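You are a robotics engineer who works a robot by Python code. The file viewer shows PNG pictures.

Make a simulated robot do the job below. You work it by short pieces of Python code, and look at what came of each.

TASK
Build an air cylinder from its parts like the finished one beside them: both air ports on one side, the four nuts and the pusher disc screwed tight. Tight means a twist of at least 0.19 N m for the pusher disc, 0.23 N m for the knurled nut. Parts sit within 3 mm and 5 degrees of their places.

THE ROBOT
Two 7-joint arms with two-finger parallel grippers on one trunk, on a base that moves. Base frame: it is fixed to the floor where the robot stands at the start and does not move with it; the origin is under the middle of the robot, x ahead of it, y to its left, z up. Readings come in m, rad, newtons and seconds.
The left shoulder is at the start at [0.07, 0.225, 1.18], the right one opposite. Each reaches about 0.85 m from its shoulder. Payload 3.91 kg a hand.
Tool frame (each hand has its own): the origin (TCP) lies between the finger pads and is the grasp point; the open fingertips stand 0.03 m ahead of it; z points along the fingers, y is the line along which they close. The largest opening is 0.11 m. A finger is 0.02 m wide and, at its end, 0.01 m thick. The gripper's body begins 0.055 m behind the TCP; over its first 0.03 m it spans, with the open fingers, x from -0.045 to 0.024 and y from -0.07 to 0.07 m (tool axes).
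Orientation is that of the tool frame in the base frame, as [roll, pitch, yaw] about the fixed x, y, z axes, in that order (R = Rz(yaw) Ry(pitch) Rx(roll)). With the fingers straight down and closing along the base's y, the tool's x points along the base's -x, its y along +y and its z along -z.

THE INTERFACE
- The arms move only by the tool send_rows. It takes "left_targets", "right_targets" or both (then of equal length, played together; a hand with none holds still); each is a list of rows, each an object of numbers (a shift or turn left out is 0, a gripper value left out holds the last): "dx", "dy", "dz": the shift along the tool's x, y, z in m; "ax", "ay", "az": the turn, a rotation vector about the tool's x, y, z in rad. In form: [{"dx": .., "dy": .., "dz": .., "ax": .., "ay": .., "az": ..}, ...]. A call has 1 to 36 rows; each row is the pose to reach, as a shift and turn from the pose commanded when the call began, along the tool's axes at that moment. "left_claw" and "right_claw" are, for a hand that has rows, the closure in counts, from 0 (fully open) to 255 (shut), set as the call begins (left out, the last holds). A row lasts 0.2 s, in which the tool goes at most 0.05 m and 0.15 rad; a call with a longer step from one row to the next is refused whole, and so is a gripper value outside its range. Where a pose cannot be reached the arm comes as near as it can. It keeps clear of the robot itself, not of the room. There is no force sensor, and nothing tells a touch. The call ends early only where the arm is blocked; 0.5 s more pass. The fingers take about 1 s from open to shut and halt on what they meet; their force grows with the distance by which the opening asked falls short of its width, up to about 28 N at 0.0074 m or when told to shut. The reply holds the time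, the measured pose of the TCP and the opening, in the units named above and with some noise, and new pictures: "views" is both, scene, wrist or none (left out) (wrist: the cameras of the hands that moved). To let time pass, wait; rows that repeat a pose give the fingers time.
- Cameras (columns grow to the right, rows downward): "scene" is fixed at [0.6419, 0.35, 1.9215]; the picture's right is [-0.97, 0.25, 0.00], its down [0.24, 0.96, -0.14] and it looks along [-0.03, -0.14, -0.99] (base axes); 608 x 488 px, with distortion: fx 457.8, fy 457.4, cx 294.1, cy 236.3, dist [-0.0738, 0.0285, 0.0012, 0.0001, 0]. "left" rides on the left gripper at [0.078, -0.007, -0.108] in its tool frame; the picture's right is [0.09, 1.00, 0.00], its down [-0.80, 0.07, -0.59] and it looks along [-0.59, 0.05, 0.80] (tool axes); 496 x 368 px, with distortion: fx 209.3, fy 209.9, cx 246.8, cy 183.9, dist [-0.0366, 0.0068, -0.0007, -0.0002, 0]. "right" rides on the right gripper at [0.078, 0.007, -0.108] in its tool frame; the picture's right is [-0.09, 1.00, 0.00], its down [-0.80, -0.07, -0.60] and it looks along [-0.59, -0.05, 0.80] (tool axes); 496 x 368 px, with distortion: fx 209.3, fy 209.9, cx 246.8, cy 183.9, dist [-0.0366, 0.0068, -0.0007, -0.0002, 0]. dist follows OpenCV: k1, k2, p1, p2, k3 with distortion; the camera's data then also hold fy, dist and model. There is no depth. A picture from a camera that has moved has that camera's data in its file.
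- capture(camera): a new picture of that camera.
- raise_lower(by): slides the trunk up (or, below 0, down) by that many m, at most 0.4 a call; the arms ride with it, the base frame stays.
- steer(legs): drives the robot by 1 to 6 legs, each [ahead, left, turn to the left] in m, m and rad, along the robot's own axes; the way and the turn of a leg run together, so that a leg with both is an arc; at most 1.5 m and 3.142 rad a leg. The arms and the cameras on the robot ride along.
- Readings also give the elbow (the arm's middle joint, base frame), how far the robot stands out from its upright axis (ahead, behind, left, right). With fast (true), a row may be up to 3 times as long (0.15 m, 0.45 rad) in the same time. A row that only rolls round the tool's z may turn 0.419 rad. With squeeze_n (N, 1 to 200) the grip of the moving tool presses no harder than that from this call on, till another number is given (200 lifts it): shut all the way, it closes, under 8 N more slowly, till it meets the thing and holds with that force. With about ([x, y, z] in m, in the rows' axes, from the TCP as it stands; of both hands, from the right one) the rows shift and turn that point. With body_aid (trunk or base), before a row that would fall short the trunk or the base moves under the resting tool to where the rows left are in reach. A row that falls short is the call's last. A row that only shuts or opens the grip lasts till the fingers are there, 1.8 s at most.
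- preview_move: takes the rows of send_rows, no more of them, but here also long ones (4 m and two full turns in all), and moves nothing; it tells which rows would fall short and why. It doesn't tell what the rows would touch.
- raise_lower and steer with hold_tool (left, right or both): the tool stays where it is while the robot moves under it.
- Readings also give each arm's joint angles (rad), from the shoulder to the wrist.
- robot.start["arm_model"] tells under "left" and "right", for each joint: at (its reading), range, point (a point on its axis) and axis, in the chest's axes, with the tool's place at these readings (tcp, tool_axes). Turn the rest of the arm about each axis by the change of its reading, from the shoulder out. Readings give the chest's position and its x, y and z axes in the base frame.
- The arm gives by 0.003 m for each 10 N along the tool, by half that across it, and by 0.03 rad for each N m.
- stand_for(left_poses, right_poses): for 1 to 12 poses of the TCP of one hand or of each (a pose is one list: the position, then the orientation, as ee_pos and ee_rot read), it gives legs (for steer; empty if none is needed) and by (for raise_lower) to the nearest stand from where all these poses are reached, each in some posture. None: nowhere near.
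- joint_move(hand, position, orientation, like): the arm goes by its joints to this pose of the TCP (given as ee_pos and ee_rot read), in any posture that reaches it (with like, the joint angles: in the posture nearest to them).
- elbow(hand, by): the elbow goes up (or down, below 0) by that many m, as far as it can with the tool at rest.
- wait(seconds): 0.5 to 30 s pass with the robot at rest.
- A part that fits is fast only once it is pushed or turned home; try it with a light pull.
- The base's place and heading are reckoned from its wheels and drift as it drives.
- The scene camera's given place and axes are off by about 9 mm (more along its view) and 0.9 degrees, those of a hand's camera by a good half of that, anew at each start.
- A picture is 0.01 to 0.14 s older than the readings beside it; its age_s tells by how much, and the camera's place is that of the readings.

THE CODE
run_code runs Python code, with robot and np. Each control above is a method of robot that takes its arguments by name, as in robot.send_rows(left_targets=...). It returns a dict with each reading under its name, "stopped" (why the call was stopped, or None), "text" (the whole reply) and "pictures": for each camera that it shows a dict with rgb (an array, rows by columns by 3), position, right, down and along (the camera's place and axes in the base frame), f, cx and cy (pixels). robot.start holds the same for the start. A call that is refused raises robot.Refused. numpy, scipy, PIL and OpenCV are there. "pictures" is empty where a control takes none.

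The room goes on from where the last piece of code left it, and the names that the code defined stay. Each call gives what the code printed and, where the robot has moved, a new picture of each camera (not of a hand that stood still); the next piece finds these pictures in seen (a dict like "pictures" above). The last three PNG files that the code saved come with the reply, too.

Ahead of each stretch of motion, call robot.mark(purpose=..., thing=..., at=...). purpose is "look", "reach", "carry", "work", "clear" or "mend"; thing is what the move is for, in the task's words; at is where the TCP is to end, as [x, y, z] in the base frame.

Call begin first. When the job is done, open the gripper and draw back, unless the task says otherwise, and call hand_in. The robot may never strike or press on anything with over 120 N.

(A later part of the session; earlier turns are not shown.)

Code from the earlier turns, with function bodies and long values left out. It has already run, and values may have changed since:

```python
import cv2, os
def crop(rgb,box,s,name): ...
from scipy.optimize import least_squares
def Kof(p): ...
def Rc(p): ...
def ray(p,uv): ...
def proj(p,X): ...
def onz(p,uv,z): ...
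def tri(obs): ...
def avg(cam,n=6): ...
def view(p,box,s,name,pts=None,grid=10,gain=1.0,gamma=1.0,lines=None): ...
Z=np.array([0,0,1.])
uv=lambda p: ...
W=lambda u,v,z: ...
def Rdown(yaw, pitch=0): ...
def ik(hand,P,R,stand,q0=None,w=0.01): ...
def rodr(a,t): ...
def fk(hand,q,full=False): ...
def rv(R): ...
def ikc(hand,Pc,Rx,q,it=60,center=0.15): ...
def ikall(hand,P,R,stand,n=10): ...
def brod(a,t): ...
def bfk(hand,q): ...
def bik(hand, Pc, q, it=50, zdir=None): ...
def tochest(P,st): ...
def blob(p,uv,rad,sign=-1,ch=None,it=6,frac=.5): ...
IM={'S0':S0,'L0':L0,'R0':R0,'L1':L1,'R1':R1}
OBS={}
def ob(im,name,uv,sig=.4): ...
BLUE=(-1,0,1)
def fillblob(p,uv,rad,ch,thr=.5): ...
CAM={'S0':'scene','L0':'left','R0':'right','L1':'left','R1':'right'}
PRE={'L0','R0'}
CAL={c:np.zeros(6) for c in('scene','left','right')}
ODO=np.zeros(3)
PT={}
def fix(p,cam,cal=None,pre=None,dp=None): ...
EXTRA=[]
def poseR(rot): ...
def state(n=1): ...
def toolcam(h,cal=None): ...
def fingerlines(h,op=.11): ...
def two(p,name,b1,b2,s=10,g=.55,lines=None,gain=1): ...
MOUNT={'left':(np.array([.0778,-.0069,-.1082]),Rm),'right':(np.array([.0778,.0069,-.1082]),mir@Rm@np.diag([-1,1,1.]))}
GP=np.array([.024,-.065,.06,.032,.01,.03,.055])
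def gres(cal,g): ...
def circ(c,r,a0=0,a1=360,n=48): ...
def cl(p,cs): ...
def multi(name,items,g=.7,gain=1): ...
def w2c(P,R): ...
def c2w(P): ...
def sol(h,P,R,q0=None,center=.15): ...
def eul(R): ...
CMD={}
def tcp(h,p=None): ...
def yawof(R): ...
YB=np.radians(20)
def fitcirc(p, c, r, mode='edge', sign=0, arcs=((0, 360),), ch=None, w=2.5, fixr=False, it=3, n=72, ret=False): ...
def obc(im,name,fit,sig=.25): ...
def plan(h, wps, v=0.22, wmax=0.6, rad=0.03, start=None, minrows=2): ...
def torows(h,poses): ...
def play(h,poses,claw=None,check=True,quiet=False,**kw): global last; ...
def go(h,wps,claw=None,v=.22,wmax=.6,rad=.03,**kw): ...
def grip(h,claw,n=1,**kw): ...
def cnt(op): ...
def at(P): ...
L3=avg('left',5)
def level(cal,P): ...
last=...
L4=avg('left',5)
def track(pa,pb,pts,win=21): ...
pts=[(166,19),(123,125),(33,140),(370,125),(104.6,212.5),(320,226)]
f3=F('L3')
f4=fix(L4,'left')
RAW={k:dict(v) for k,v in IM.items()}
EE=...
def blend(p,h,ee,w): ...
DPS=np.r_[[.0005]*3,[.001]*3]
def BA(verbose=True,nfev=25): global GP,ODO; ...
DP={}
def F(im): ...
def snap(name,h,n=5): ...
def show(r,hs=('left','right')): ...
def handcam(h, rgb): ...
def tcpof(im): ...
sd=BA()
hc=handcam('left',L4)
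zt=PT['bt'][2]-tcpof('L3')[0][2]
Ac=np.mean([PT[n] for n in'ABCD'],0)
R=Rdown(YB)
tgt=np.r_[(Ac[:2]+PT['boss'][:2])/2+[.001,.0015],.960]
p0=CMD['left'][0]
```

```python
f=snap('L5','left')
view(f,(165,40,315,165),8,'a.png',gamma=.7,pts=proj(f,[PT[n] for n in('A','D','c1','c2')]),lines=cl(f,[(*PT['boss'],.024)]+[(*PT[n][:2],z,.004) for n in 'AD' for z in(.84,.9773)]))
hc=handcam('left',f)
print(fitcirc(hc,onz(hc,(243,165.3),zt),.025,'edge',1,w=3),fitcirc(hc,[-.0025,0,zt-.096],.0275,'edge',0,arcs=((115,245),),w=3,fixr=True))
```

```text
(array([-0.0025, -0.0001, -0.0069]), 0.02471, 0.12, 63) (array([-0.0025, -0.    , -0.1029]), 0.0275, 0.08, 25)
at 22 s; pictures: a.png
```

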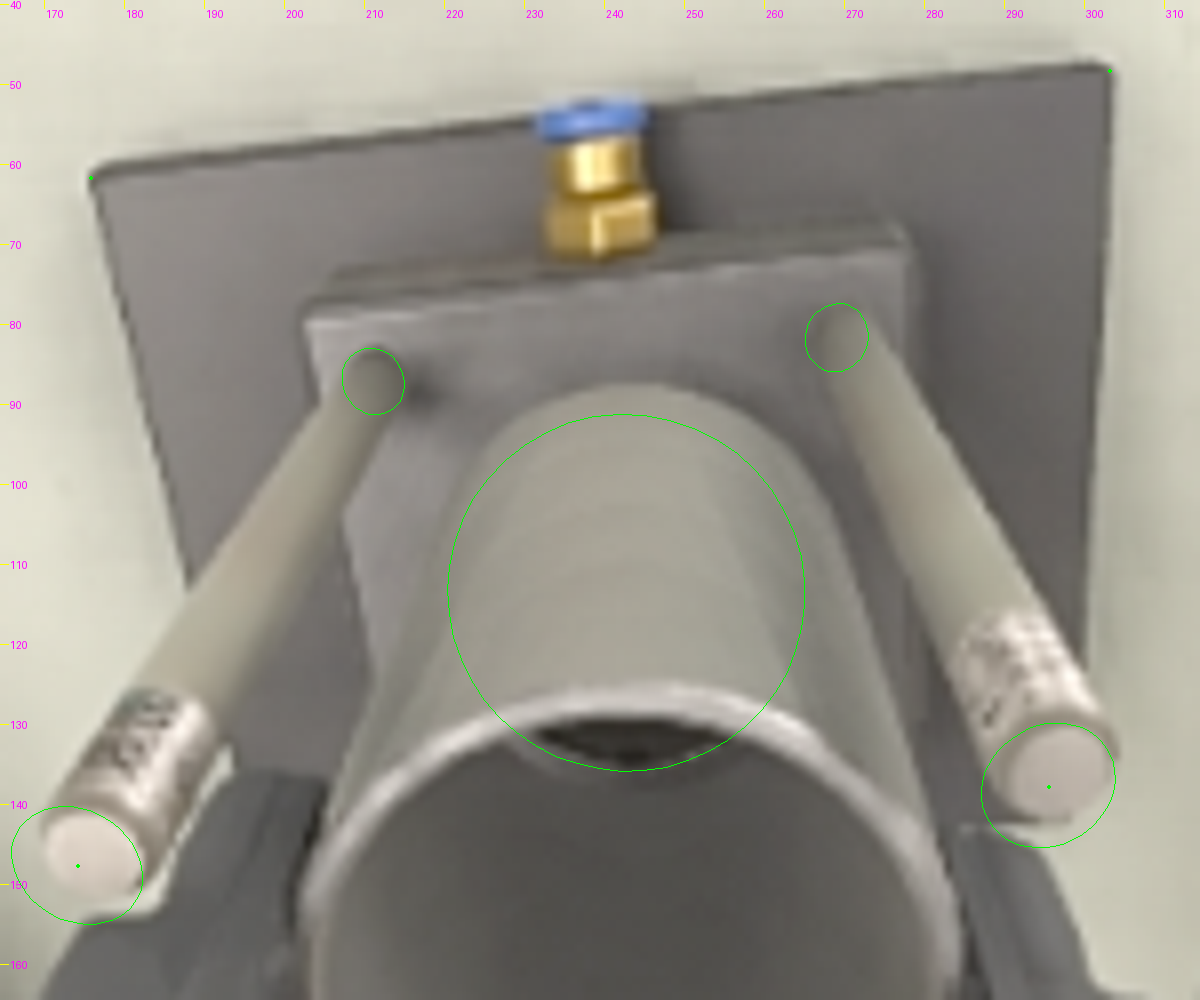

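```python
for n,a in dict(A=(176.2,145.8),D=(296.4,135.7)).items():
    ft=fitcirc(f,onz(f,a,PT[n][2]),.003,'edge',-1,w=1.5);print(n,ft,proj(f,ft[0]));ob('L5',n,(proj(f,ft[0])[0]+a)/2,.4)
ob('L5','c1',(175.7,62.3),.6);ob('L5','c2',(303.2,48.6),.6);ob('L5','ring',fillblob(f,proj(f,PT['ring'])[0],24,BLUE),.4)
ob('L5','k1',(51.3,124.0),1.0);ob('L5','k2',(130.0,111),1.0)
def square(P,ns,s=.0003):
    p=np.array([P[n][:2] for n in ns]);c=p.mean(0);z=(p-c)@[1,1j];sg=1j if (z[1]/z[0]).imag>0 else -1j;k=sg**np.arange(4);e=z-(z/k).mean()*k
    return np.r_[e.real,e.imag]/s
def struct(cal,P):
    return np.r_[square(P,'ABCD',.00015),square(P,['h1','h2','h3','h4'],.00015),square(P,['m1','m2','m3','m4']),(np.mean([P[n][:2] for n in'ABCD'],0)-P['boss'][:2])/.0002]
EXTRA[:]=[level,struct]
sd=BA()
for n in('A','B','C','D','boss','bt','ring'):print(n,PT[n],sd[n])
print(np.linalg.norm(PT['A']-PT['B']),np.linalg.norm(PT['h1']-PT['h2']))
P,R=tcpof('L5');bb=P+R@np.array([.0025,0,.1029]);print(P,R[:,2],'barrel bottom',bb,'off mm',(PT['boss']-bb)*1000)
f=F('L5');view(f,(20,40,315,165),4,'a.png',gamma=.7,pts=proj(f,[PT[n] for n in('A','D','c1','c2','k1','k2','ring')]),lines=cl(f,[(*PT['boss'],.024)]+[(*PT[n][:2],z,.004) for n in 'AD' for z in(.84,.9773)]))
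```

```text
A (array([0.4635, 0.4741, 0.9772]), 0.00291, 0.08, 55) [[176.3335 146.5938]]
D (array([0.4335, 0.5247, 0.9774]), 0.00278, 0.12, 61) [[296.8605 136.0488]]
scene [-0.0039  0.0059 -0.0036  0.0042 -0.0163 -0.0047] sd [0.0033 0.003  0.0017 0.0027 0.0031 0.0015]
left [ 0.0017  0.0052  0.0008  0.003   0.0083 -0.0032] sd [0.0002 0.0006 0.0011 0.0017 0.0012 0.0009]
right [ 0.0001 -0.0005  0.0044  0.003   0.0064 -0.0013] sd [0.0002 0.0006 0.0011 0.0015 0.0012 0.0009]
cost 46.5 244 grip rms 0.5
L0 rms 0.22 [-0.1  0.  -0.1  0.   0.4  0. ] {}
L1 rms 0.41 [-0.   0.3  0.3 -0.2 -0.5  0.2] {'B': [0.9, -0.2], 'c4': [0.8, -0.0]}
L2 rms 0.21 [-0.5 -0.1 -0.8  0.   0.6 -0.3] {}
L3 rms 0.13 [ 0.2 -0.   0.1 -0.1 -0.2 -0. ] {}
L5 rms 0.92 [ 0.4 -0.2  0.3  0.3 -0.3  0.4] {'k1': [0.6, 1.2], 'k2': [-2.7, 1.1]}
R0 rms 0.28 [ 0.1  0.   0.1  0.1 -0.3 -0.4] {}
R1 rms 0.26 [-0.2  0.2 -0.   0.4  0.8  0.1] {'A': [1.0, 0.5], 'B': [0.4, 0.9]}
R2 rms 0.05 [ 0.1 -0.1  0.  -0.2 -0.3  0.1] {}
S0 rms 0.13 [0. 0. 0. 0. 0. 0.] {}
A [0.4644 0.4736 0.9764] [0.0006 0.0004 0.0014]
B [0.5159 0.5035 0.9766] [0.0007 0.0005 0.0015]
C [0.4858 0.555  0.9766] [0.0007 0.0005 0.0015]
D [0.4343 0.5249 0.9765] [0.0006 0.0005 0.0014]
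boss [0.4751 0.5142 0.8449] [0.0006 0.0004 0.002 ]
bt [0.6033 0.5728 0.8978] [0.0009 0.0006 0.0018]
ring [0.4934 0.3865 0.8046] [0.0007 0.0005 0.0017]
0.05955455173600399 0.05992254427819779
[0.4751 0.5147 0.9606] [-0.      0.0014 -1.    ] barrel bottom [0.4727 0.514  0.8577] off mm [  2.3525   0.2303 -12.7823]
at 22 s; pictures: a.png
```

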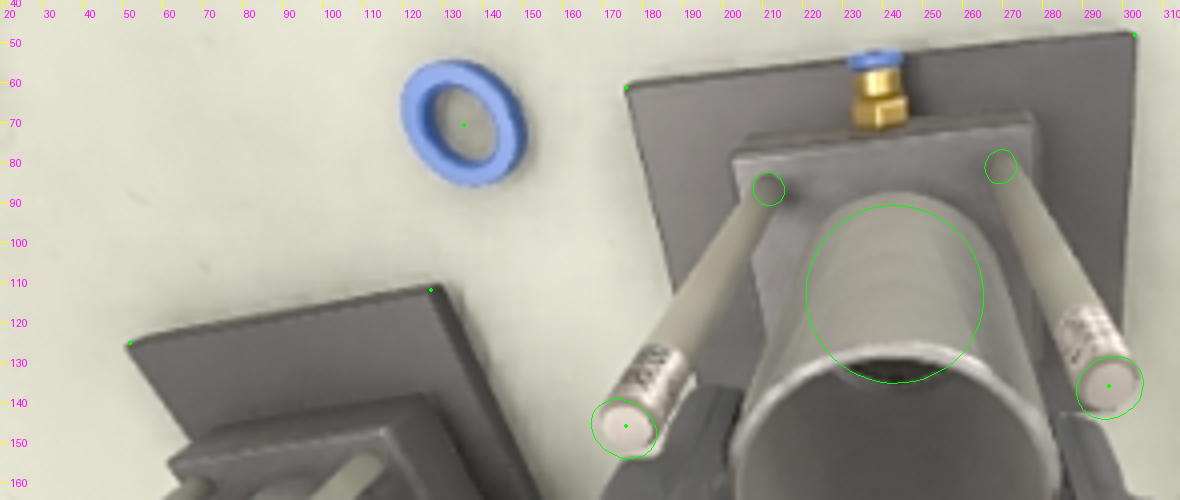

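```python
del OBS['L5','k1'],OBS['L5','k2']
p0,R=CMD['left'];d=np.array([.0023,.0002,0])
robot.mark(purpose='carry',thing='barrel',at=at(p0+d+[0,0,-.0195]))
go('left',[(p0+d+[0,0,-.006],R),(p0+d+[0,0,-.0195],R)],v=.02,rad=.003)
f=snap('L6','left');hc=handcam('left',f)
print(fitcirc(hc,onz(hc,(243,165.3),zt),.025,'edge',1,w=3),fitcirc(hc,[-.0025,0,zt-.096],.0275,'edge',0,arcs=((115,245),),w=3,fixr=True))
view(f,(145,30,335,205),6,'a.png',gamma=.7,pts=proj(f,[PT[n] for n in('A','D','c1','c2')]),lines=cl(f,[(*PT['boss'][:2],.84,.0275)]+[(*PT[n][:2],z,.004) for n in 'AD' for z in(.84,.9765)]))
```

```text
t 23.0 stopped None chest [0.0905, 0.2175, 1.3276]
left tcp [0.4773 0.5161 0.9467] yaw 19.97 open 0.0546 q [1.672, 0.291, -2.112, 1.529, -1.063, 0.117, 2.655]
   err mm [-1.12  0.5   6.15] rot mrad [-0.2  0.6 -0.6]
(array([-0.0024, -0.0001, -0.0069]), 0.02467, 0.08, 61) (array([-0.0017,  0.0005, -0.1029]), 0.0275, 0.19, 25)
at 23 s; pictures: scene, left, a.png
```

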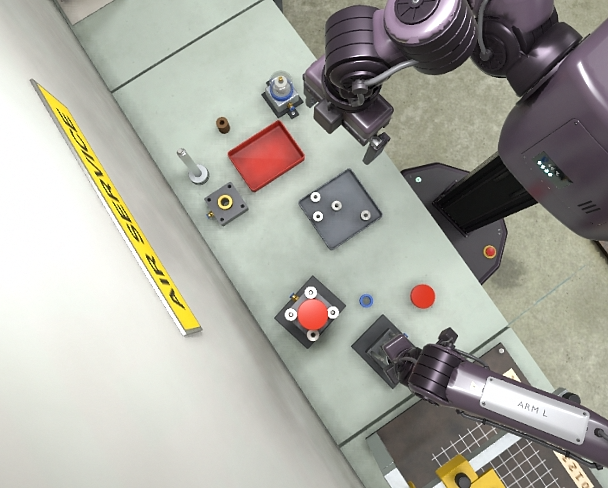

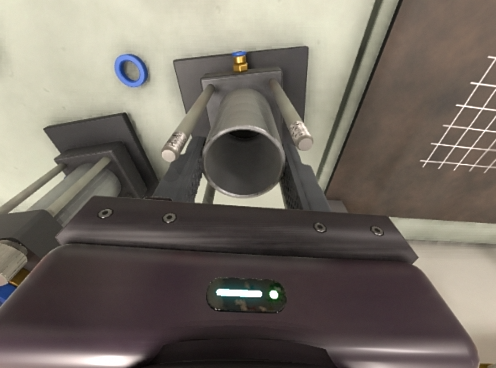

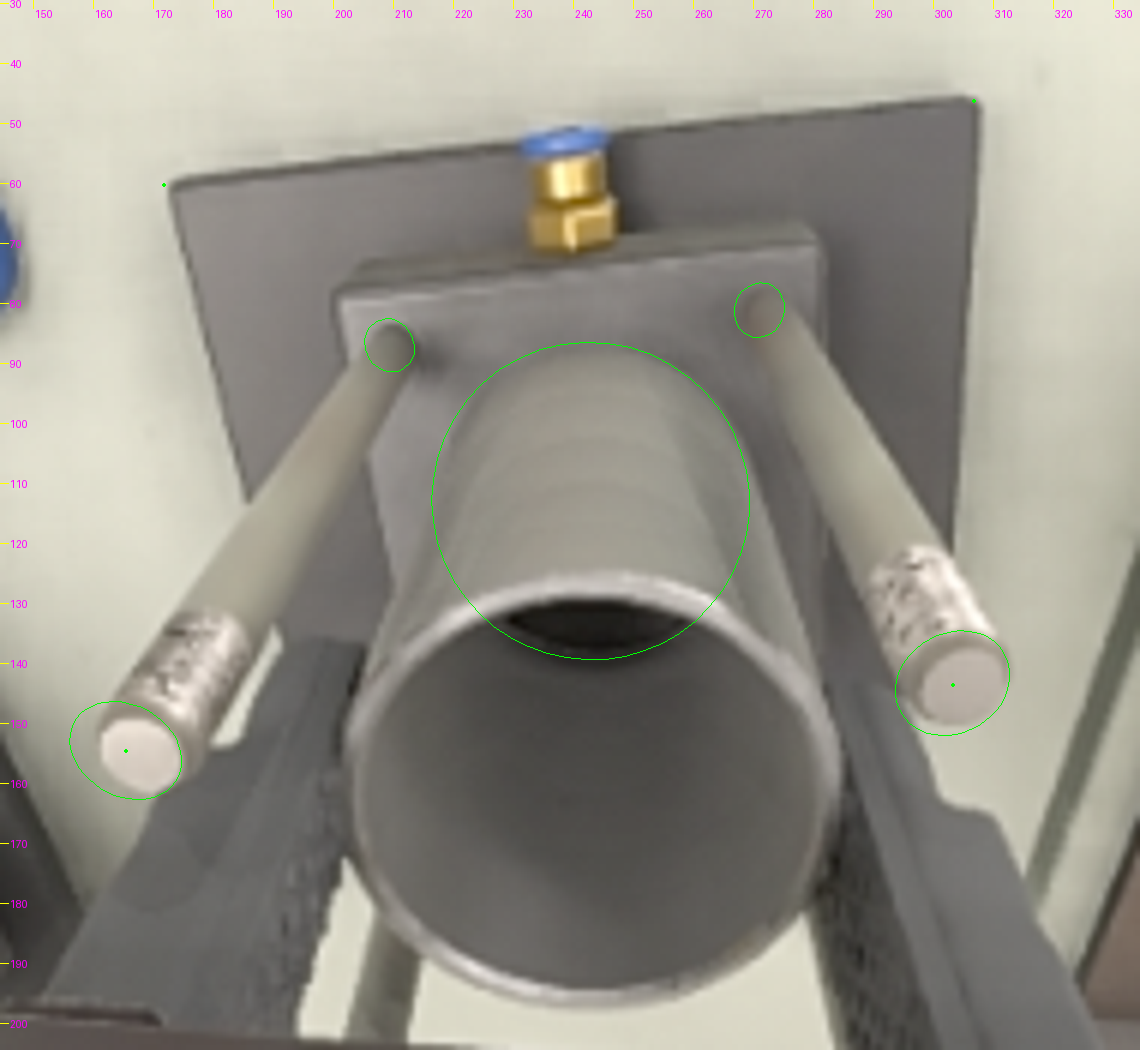

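```python
for n,a in dict(A=(166.3,155.3),D=(302.3,143.5)).items():
    ft=fitcirc(f,onz(f,a,PT[n][2]),.003,'edge',-1,w=1.5);print(n,ft,proj(f,ft[0]));ob('L6',n,(proj(f,ft[0])[0]+a)/2,.4)
ob('L6','c1',(170.9,60.7),.6);ob('L6','c2',(306,47),.6);ob('L6','ring',fillblob(f,proj(f,PT['ring'])[0],24,BLUE),.4)
sd=BA(['L5','L6']);print(tcpof('L5')[0],tcpof('L6')[0],PT['boss'],PT['A'],PT['bt'])
YA=np.arctan2(*(PT['B']-PT['A']+PT['C']-PT['D'])[[1,0]]);Ac=np.mean([PT[n] for n in'ABCD'],0)
def sq(c,z,a,yaw,b=None):
    b=a if b is None else b;Rz=rodr(Z,yaw);return np.array([np.r_[c[:2],z]+Rz@[sx*a,sy*b,0] for sx,sy in[(-1,-1),(1,-1),(1,1),(-1,1),(-1,-1)]])
def ln(p,z): return [proj(p,sq(Ac,z,.039,YA))]
multi('a.png',[(F('L1'),(105,88,155,135),12),(F('R1'),(355,92,405,139),12)],g=.8,gain=1.6)
multi('b.png',[(F('L1'),(105,88,155,135),12,ln(F('L1'),.84)+cl(F('L1'),[(*Ac[:2],.845,.0243)])),(F('R1'),(355,92,405,139),12,ln(F('R1'),.84)+cl(F('R1'),[(*Ac[:2],.845,.0243)]))],g=.8,gain=1.6)
multi('c.png',[(F('L2'),(200,50,260,110),10,ln(F('L2'),.84)),(F('L0'),(272,118,322,168),12,ln(F('L0'),.84))],g=.8,gain=1.5)
```

```text
A (array([0.4643, 0.4746, 0.9764]), 0.00294, 0.05, 72) [[168.1166 155.4546]]
D (array([0.4348, 0.5244, 0.9765]), 0.00303, 0.2, 31) [[301.7433 144.0053]]
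scene [-0.0041  0.0061 -0.0038  0.0044 -0.0164 -0.0047] sd [0.0033 0.003  0.0017 0.0027 0.003  0.0015]
left [ 0.0016  0.0052  0.0008  0.0028  0.0084 -0.0032] sd [0.0002 0.0006 0.0011 0.0016 0.0012 0.0009]
right [ 0.0002 -0.0005  0.0044  0.0027  0.0061 -0.0013] sd [0.0002 0.0006 0.0011 0.0015 0.0012 0.0009]
cost 46.7 250 grip rms 0.49
L5 rms 0.33 [ 0.6 -0.1 -0.1  0.2 -0.   0.2] {}
L6 rms 0.36 [-0.4 -0.2  0.5  0.2 -0.1 -0. ] {'c1': [0.9, 0.1]}
[0.4753 0.5148 0.9602] [0.4769 0.516  0.9472] [0.4753 0.5144 0.8445] [0.4647 0.4738 0.9759] [0.6036 0.5729 0.8975]
at 23 s; pictures: a.png, b.png, c.png
```

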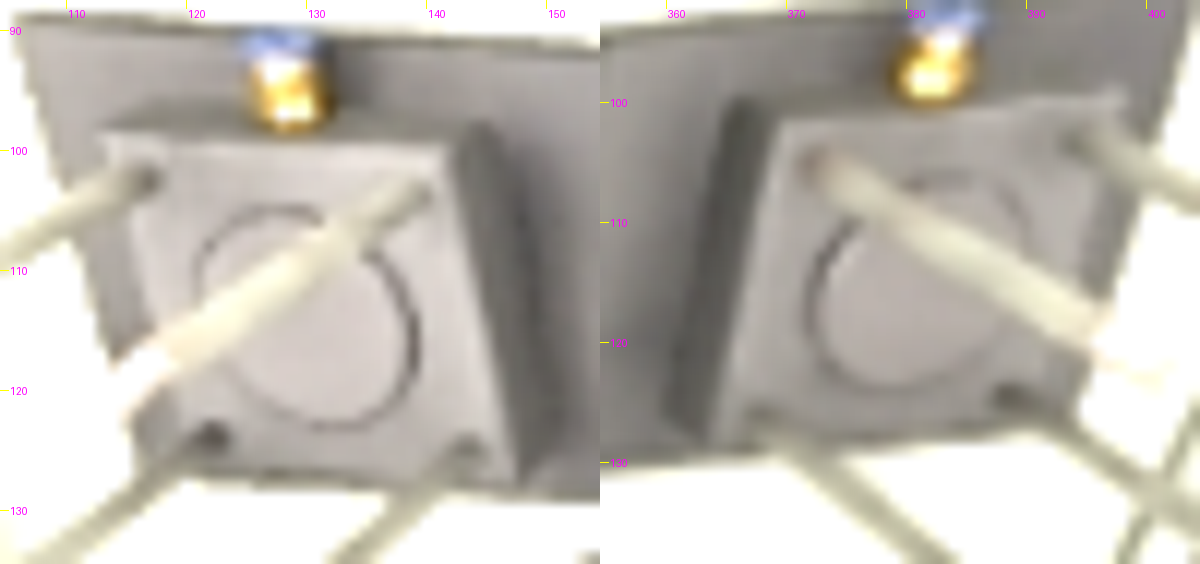

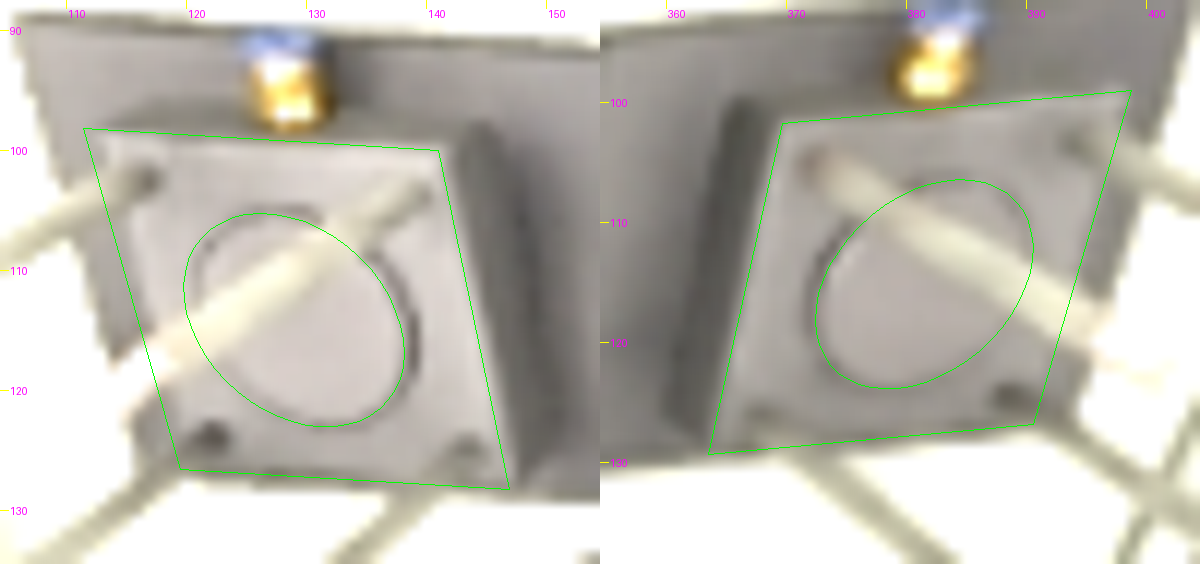

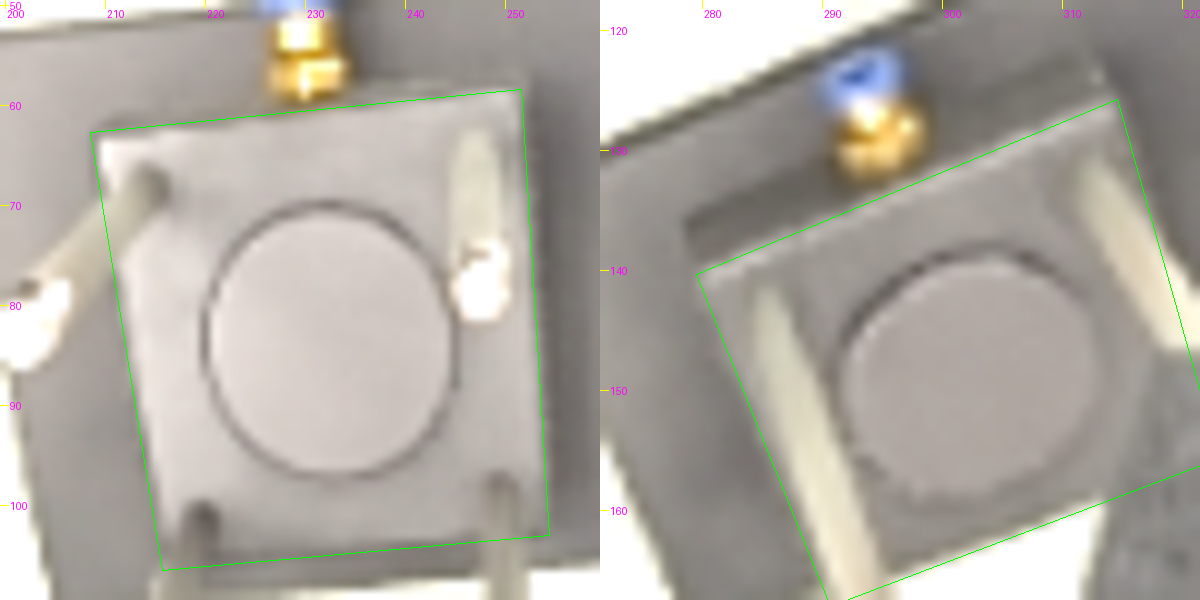

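```python
def enh(p,box,s,name,lines=None,lo=2,hi=98):
    q=dict(p);g=p['rgb'].astype(float);sub=g[box[1]:box[3],box[0]:box[2]];a,b_=np.percentile(sub,lo),np.percentile(sub,hi);q['rgb']=np.clip((g-a)/(b_-a)*255,0,255).astype(np.uint8);view(q,box,s,name,lines=lines)
f=F('L6');f['rgb']=avg('left',16)['rgb'];IM['L6']['rgb']=f['rgb']
enh(f,(195,68,285,142),12,'a.png',lo=12,hi=92)
enh(f,(195,68,285,142),12,'b.png',lo=12,hi=92,lines=cl(f,[(*Ac[:2],.844,.0275)]+[(*PT[n][:2],.838,.004) for n in 'AD'])+[proj(f,sq(Ac,.838,.039,YA))])
enh(F('L5'),(195,68,285,142),12,'c.png',lo=12,hi=92,lines=cl(F('L5'),[(*Ac[:2],.8573,.0275)]+[(*PT[n][:2],.838,.004) for n in 'AD'])+[proj(F('L5'),sq(Ac,.838,.039,YA))])
```

```text
at 23 s; pictures: a.png, b.png, c.png
```

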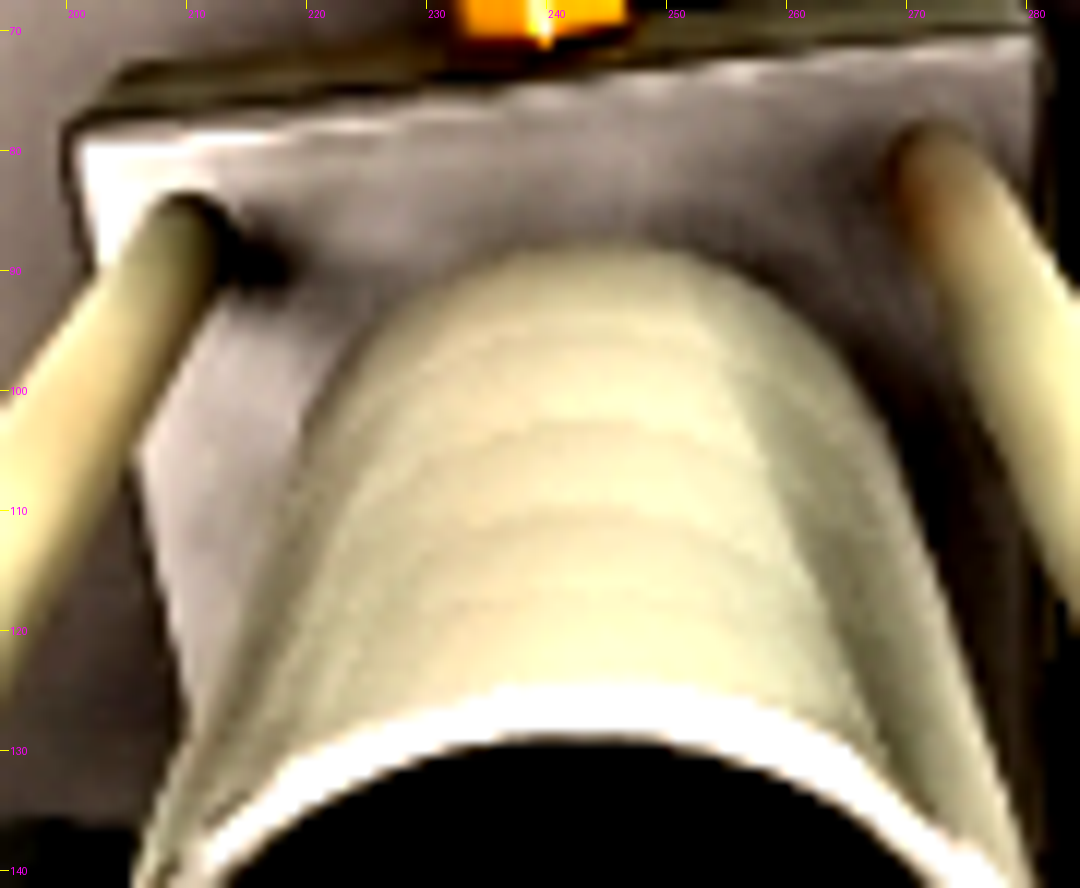

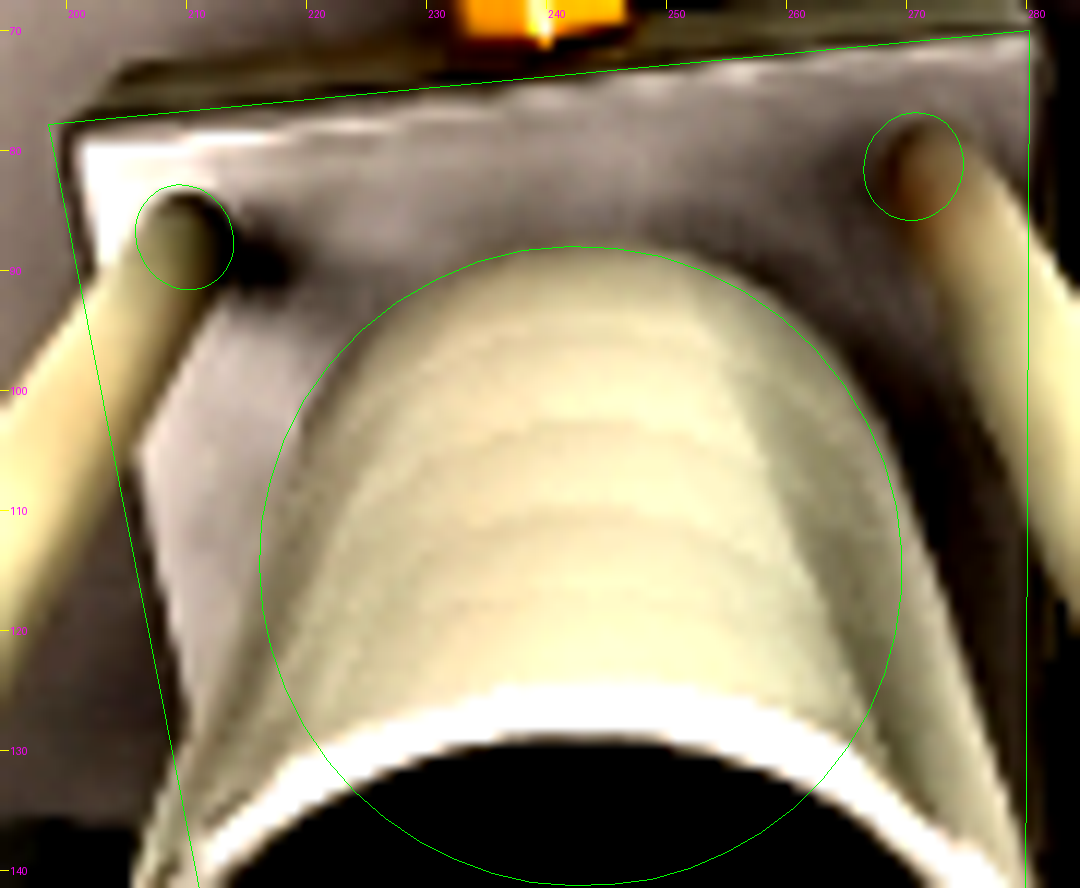

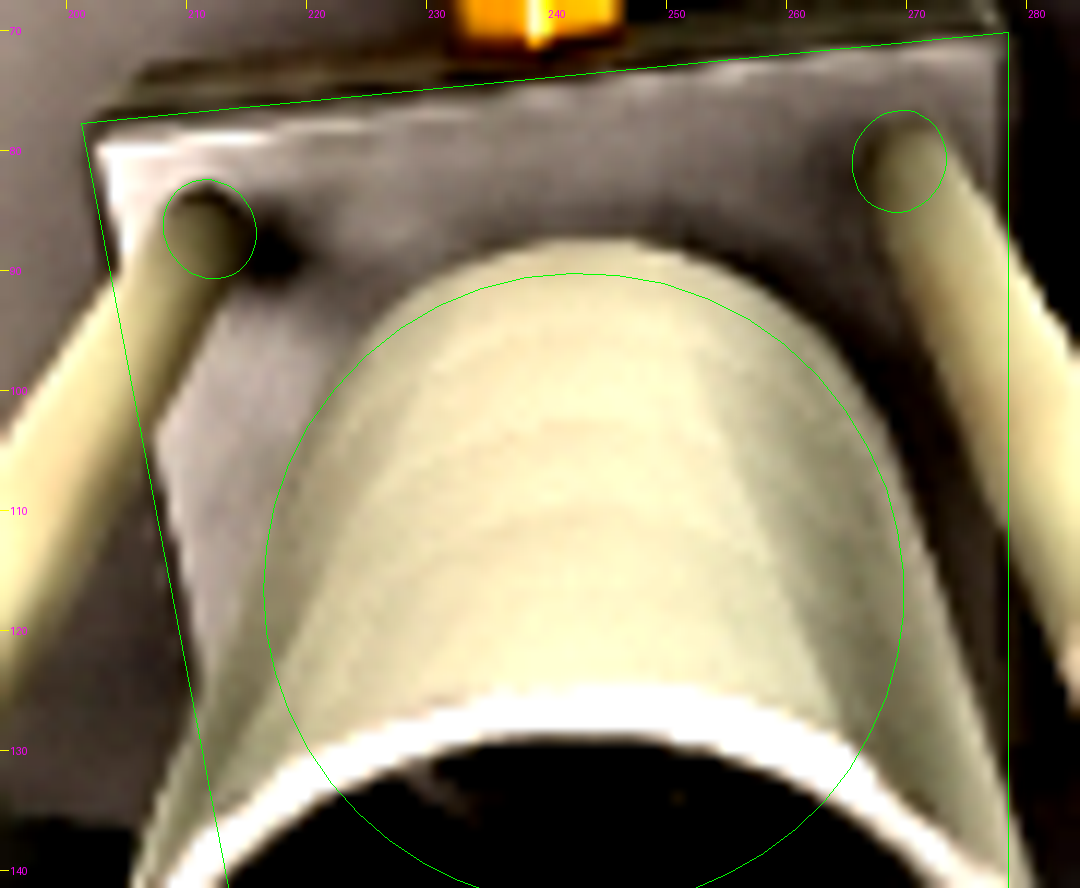

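```python
Mc=np.mean([PT[n] for n in('m1','m2','m3','m4')],0);YM=np.arctan2(*(PT['m4']-PT['m1']+PT['m3']-PT['m2'])[[1,0]]);print(Mc,np.degrees(YM))
Hc=np.mean([PT[n] for n in('h1','h2','h3','h4')],0);YH=np.arctan2(*(PT['h2']-PT['h1']+PT['h3']-PT['h4'])[[1,0]]);print(Hc,np.degrees(YH))
def mlines(p): return [proj(p,sq(Mc,z,.038,YM)) for z in(.809,.838,.94,.969)]+cl(p,[(*Mc[:2],.838,.0275)])
f=F('L1');f['rgb']=IM['L1']['rgb']
multi('a.png',[(F('L1'),(0,105,105,178),11,mlines(F('L1')))],g=.8,gain=1.4)
multi('b.png',[(F('L2'),(85,95,180,165),8,mlines(F('L2'))),(F('L2'),(0,95,45,150),10,[proj(F('L2'),sq(Hc,z,.038,YH)) for z in(.801,.83)])],g=.8,gain=1.4)
multi('c.png',[(F('L5'),(0,105,170,215),7,mlines(F('L5')))],g=.8,gain=1.6)
```

```text
[0.6328 0.3795 0.9883] 34.024695172106554
[0.77   0.0732 0.8287] 19.84589333991334
at 23 s; pictures: a.png, b.png, c.png
```

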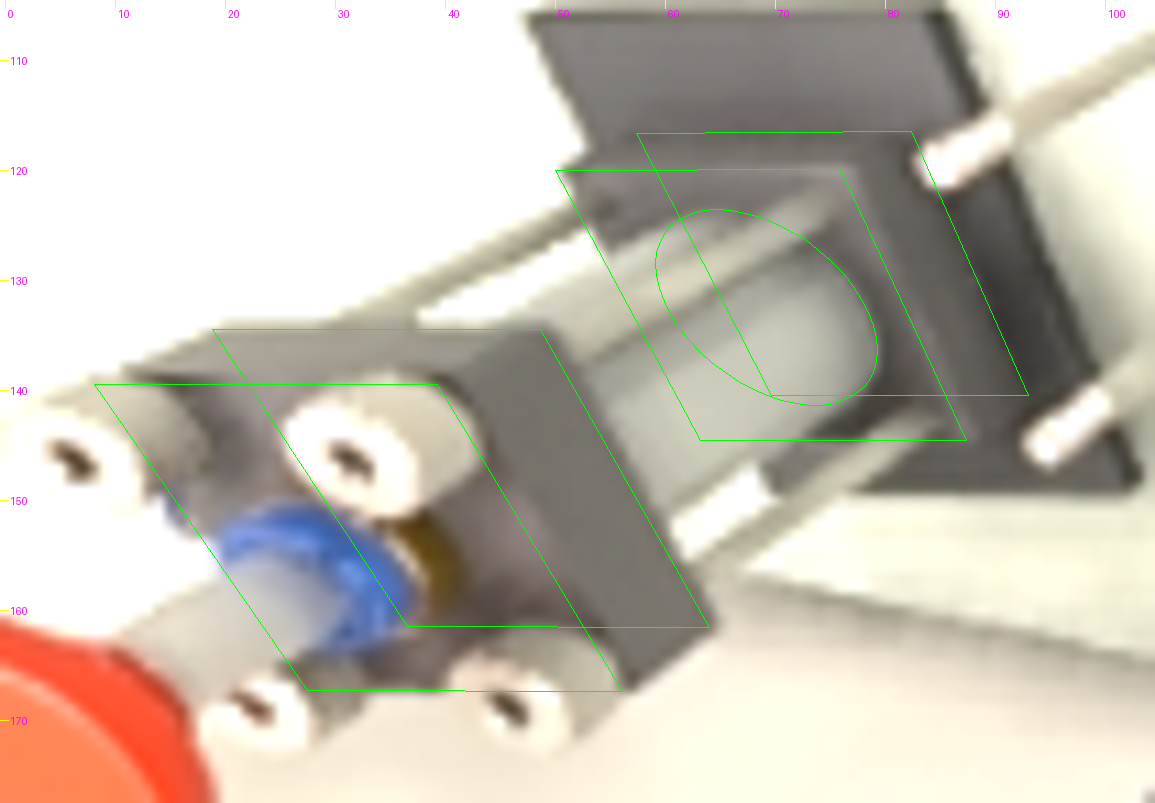

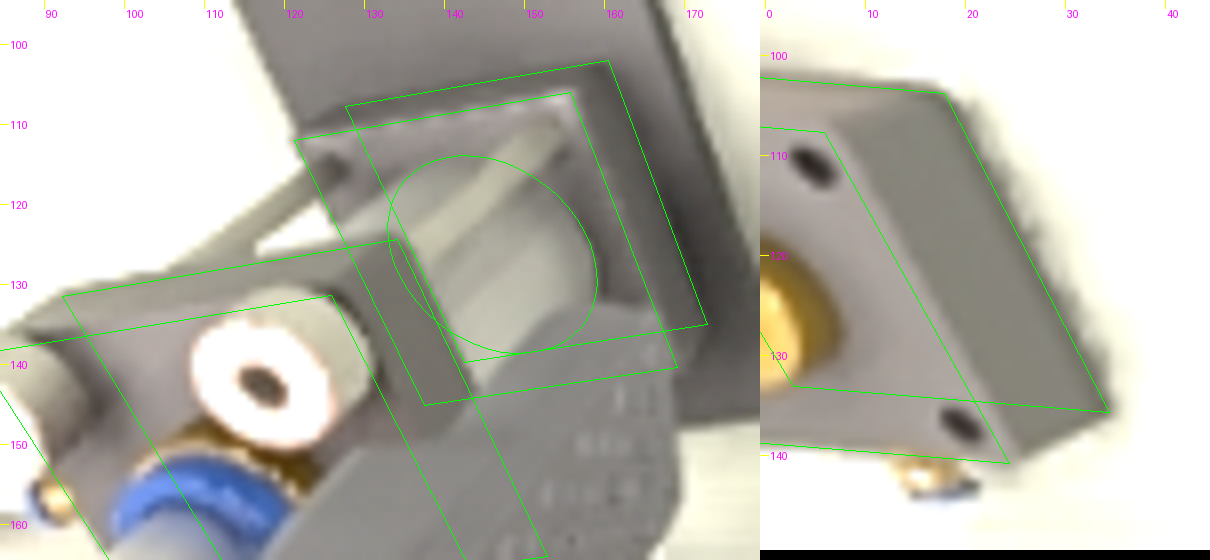

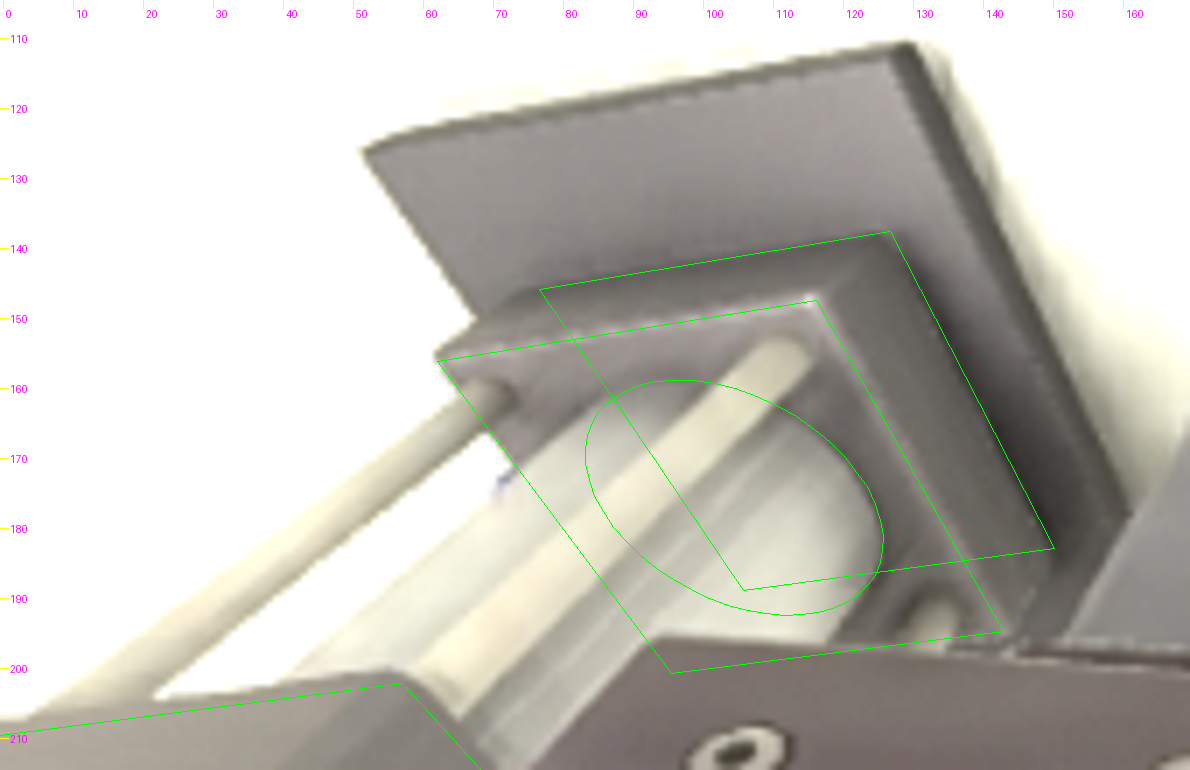

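```python
p0,R=CMD['left'];d=np.array([.0008,-.0008,0])
robot.mark(purpose='work',thing='barrel',at=at(p0+d))
play('left',[(p0+[0,0,.004],R),(p0+d*.7+[0,0,.0055],R),(p0+d+[0,0,.0055],R),(p0+d+[0,0,.004],R),(p0+d+[0,0,.002],R),(p0+d,R)])
f=snap('L7','left',8)
def tips(im,ns,z=None):
    f=F(im)
    for n in ns:
        g=proj(f,PT[n])[0];ft=fitcirc(f,PT[n],.0029,'edge',-1,w=3);print(n,ft,proj(f,ft[0])[0]-g);ob(im,n,proj(f,ft[0])[0],.4)
tips('L7','AD')
view(f,(145,30,335,205),6,'a.png',gamma=.7,pts=proj(f,[PT[n] for n in('A','D','c1','c2')]),lines=cl(f,[(*PT['boss'][:2],.838,.0275)]+[(*PT[n][:2],z,.004) for n in 'AD' for z in(.838,.9765)]))
```

```text
t 24.4 stopped None chest [0.0906, 0.2177, 1.3279]
left tcp [0.477  0.5152 0.9473] yaw 19.99 open 0.0546 q [1.689, 0.276, -2.138, 1.532, -1.044, 0.131, 2.672]
   err mm [-2.17  0.34  6.78] rot mrad [ 4.3  2.5 -0.2]
A (array([0.4646, 0.4741, 0.9759]), 0.00297, 0.09, 72) [0.7775 0.014 ]
D (array([0.4341, 0.5259, 0.9759]), 0.00289, 0.05, 45) [ 2.4569 -0.0921]
at 24 s; pictures: scene, a.png
```

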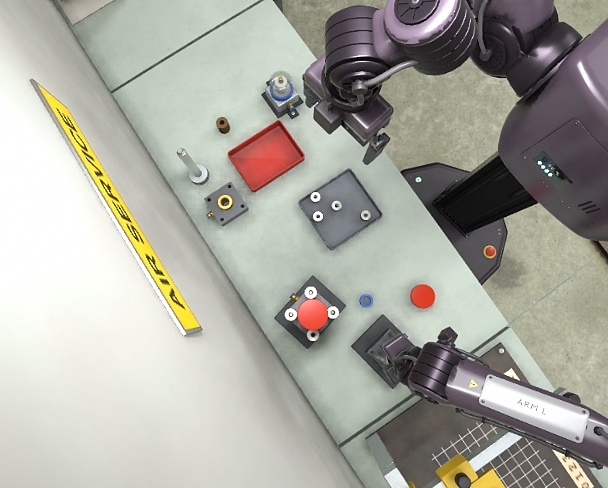

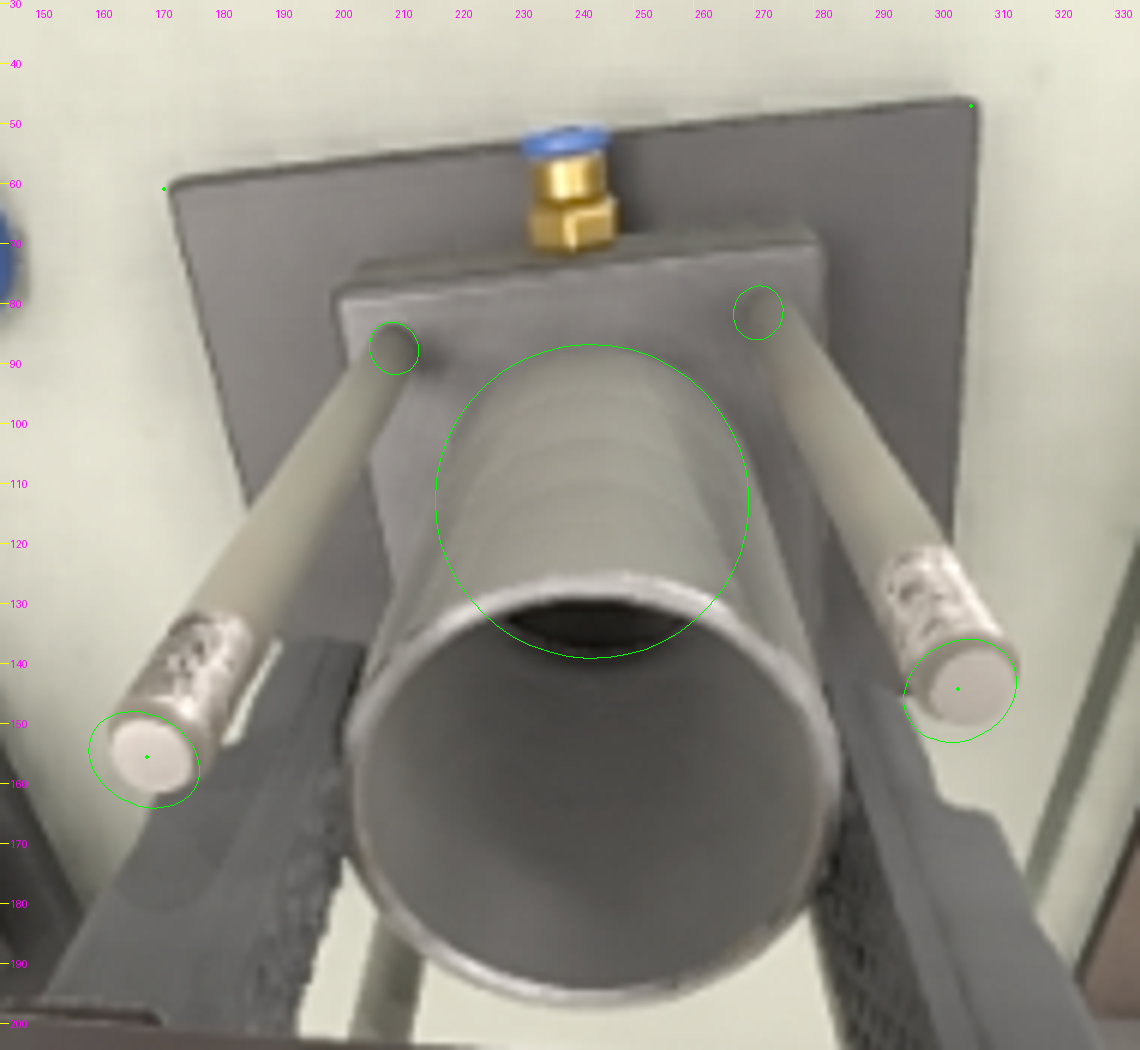

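```python
ob('L6','A',(168.1,155.45),.4);ob('L6','c1',(172.8,60.5),.6);ob('L6','c2',(307.8,46.7),.6)
f=F('L6');ft=fitcirc(f,onz(f,(304.2,143.7),PT['D'][2]),.0029,'edge',-1,w=1.5);print(ft,proj(f,ft[0]));ob('L6','D',proj(f,ft[0])[0],.4)
ob('L7','c1',(172.8,60.4),.6);ob('L7','c2',(307.8,46.9),.6);f=F('L7');ob('L7','ring',fillblob(f,proj(f,PT['ring'])[0],24,BLUE),.4)
sd=BA(['L5','L6','L7']);print(PT['boss'],PT['A'],PT['bt'])
Ac=np.mean([PT[n] for n in'ABCD'],0)
for im in('L3','L5','L6','L7'):
    P,R=tcpof(im);print(im,P,R[:,2],'foot off',((P+R@np.array([.0025,0,.1040]))-[*Ac[:2],.838])*1000)
f=F('L7');IM['L7']['rgb']=avg('left',16)['rgb'];f=F('L7')
enh(f,(195,68,285,142),12,'b.png',lo=12,hi=92,lines=cl(f,[(*Ac[:2],.843,.0275)]+[(*PT[n][:2],.838,.004) for n in 'AD'])+[proj(f,sq(Ac,.838,.038,YA))])
enh(f,(215,120,270,145),18,'a.png',lo=1,hi=40)
enh(F('L5'),(215,120,270,145),18,'c.png',lo=1,hi=40,lines=cl(F('L5'),[(*Ac[:2],.843,.024)]))
```

```text
(array([0.4342, 0.526 , 0.9759]), 0.00282, 0.14, 52) [[304.9423 143.956 ]]
scene [-0.004   0.0059 -0.0037  0.0041 -0.0161 -0.0049] sd [0.0033 0.003  0.0017 0.0027 0.003  0.0015]
left [ 0.0016  0.0052  0.0007  0.0029  0.0085 -0.0032] sd [0.0002 0.0006 0.0011 0.0016 0.0012 0.0009]
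right [ 0.0001 -0.0005  0.0044  0.0029  0.0068 -0.0012] sd [0.0002 0.0006 0.0011 0.0014 0.0012 0.0009]
cost 44.3 260 grip rms 0.5
L5 rms 0.33 [0.3 0.1 0.3 0.4 0.1 0.2] {'c1': [0.3, -0.8]}
L6 rms 0.09 [-0.  -0.6  0.2 -0.2 -0.1 -0.1] {}
L7 rms 0.14 [ 0.3 -0.3 -0.3 -0.  -0.4  0.2] {}
[0.4749 0.5145 0.8451] [0.4643 0.474  0.9765] [0.6031 0.5729 0.898 ]
L3 [0.6051 0.5721 0.905 ] [-0.0002 -0.001  -1.    ] foot off [127.7499  56.5746 -36.9931]
L5 [0.4749 0.515  0.9606] [-0.0004  0.0015 -1.    ] foot off [-2.3852 -0.2581 18.5527]
L6 [0.4773 0.5155 0.9468] [-0.0005 -0.0004 -1.    ] foot off [-0.0766  0.0679  4.8388]
L7 [0.4774 0.5149 0.947 ] [-0.0022  0.0043 -1.    ] foot off [-0.1333 -0.0667  5.0276]
at 24 s; pictures: b.png, a.png, c.png
```

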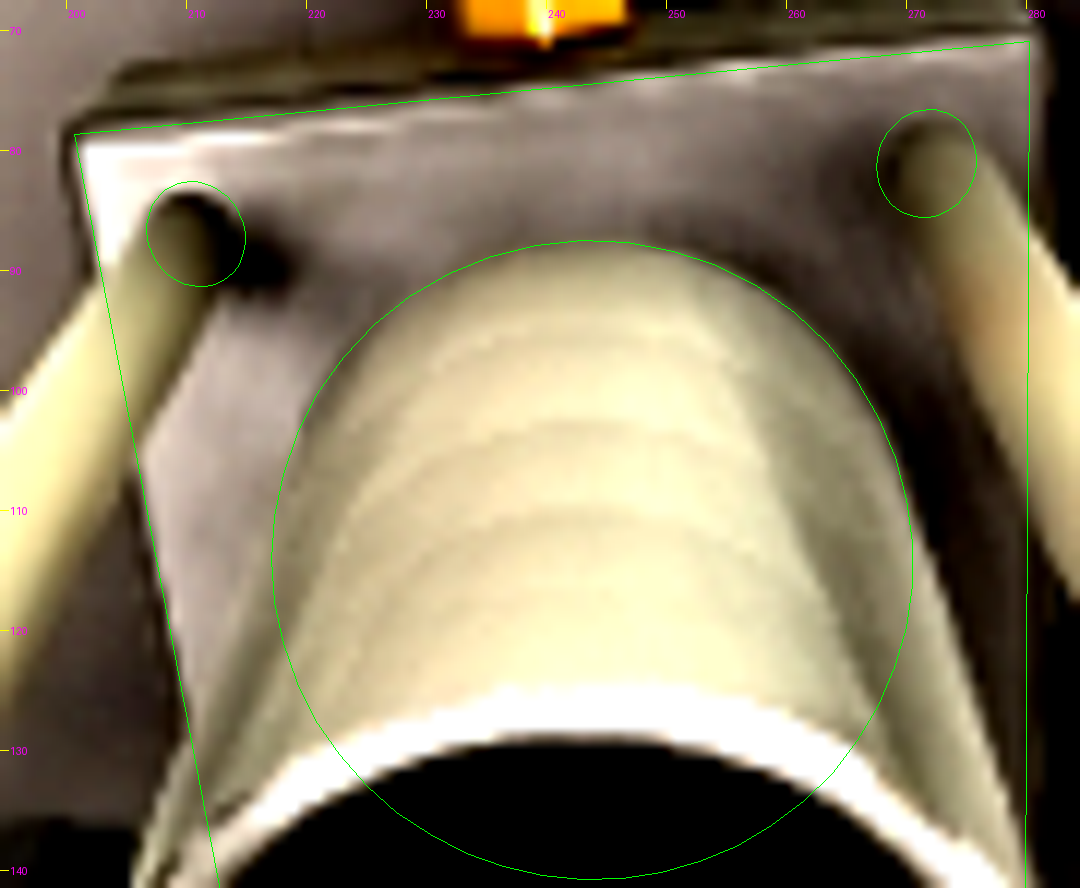

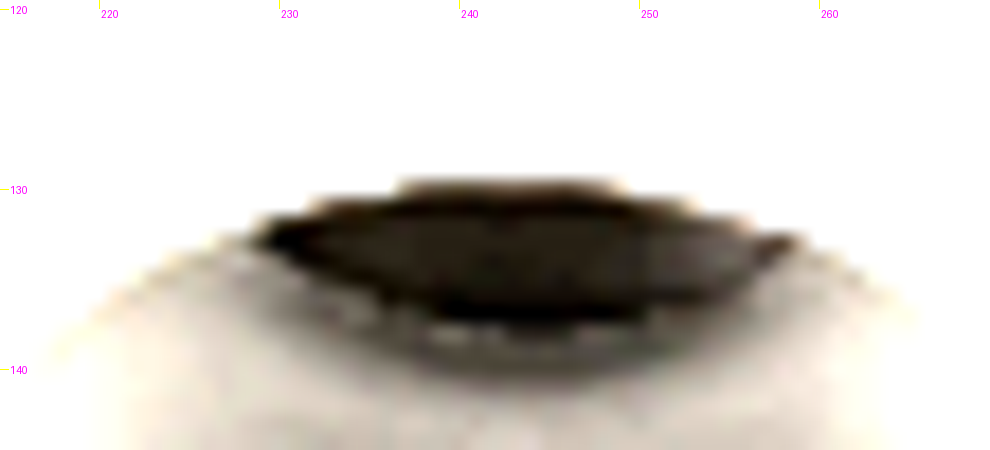

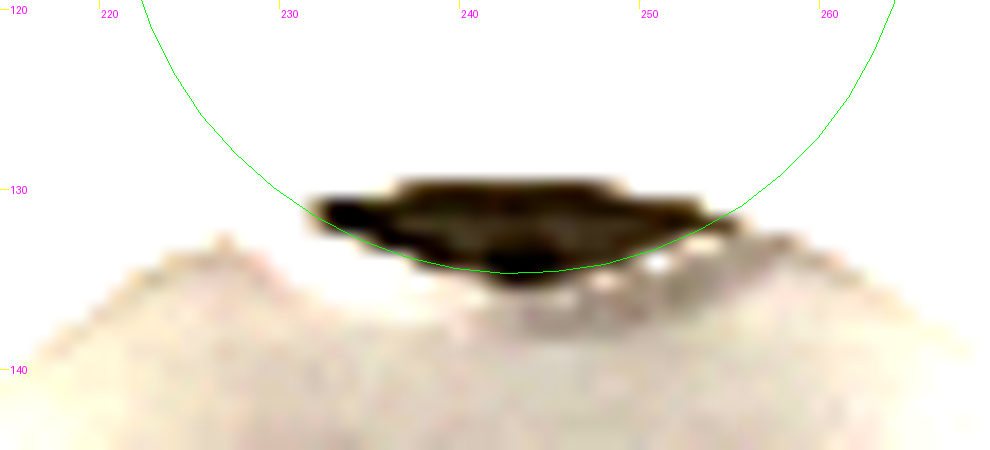

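```python
p0,R=CMD['left'];d=np.array([-.0006,.0008,0])
robot.mark(purpose='work',thing='barrel',at=at(p0+d+[0,0,-.006]))
play('left',[(p0+d*min(1,k/2)+[0,0,-.006*k/4],R) for k in range(1,5)])
f=snap('L8','left',8);hc=handcam('left',f)
print(fitcirc(hc,[-.0025,0,zt],.025,'edge',1,w=3))
view(f,(145,30,335,205),6,'a.png',gamma=.7,pts=proj(f,[PT[n] for n in('A','D','c1','c2')]))
```

```text
t 25.4 stopped None chest [0.0876, 0.2162, 1.3288]
left tcp [0.4766 0.5152 0.9468] yaw 20.03 open 0.0546 q [1.686, 0.278, -2.138, 1.522, -1.04, 0.134, 2.663]
   err mm [-2.   -0.38 12.34] rot mrad [0.5 1.  0.5]
(array([-0.0024, -0.    , -0.0069]), 0.02467, 0.09, 62)
at 25 s; pictures: scene, a.png
```

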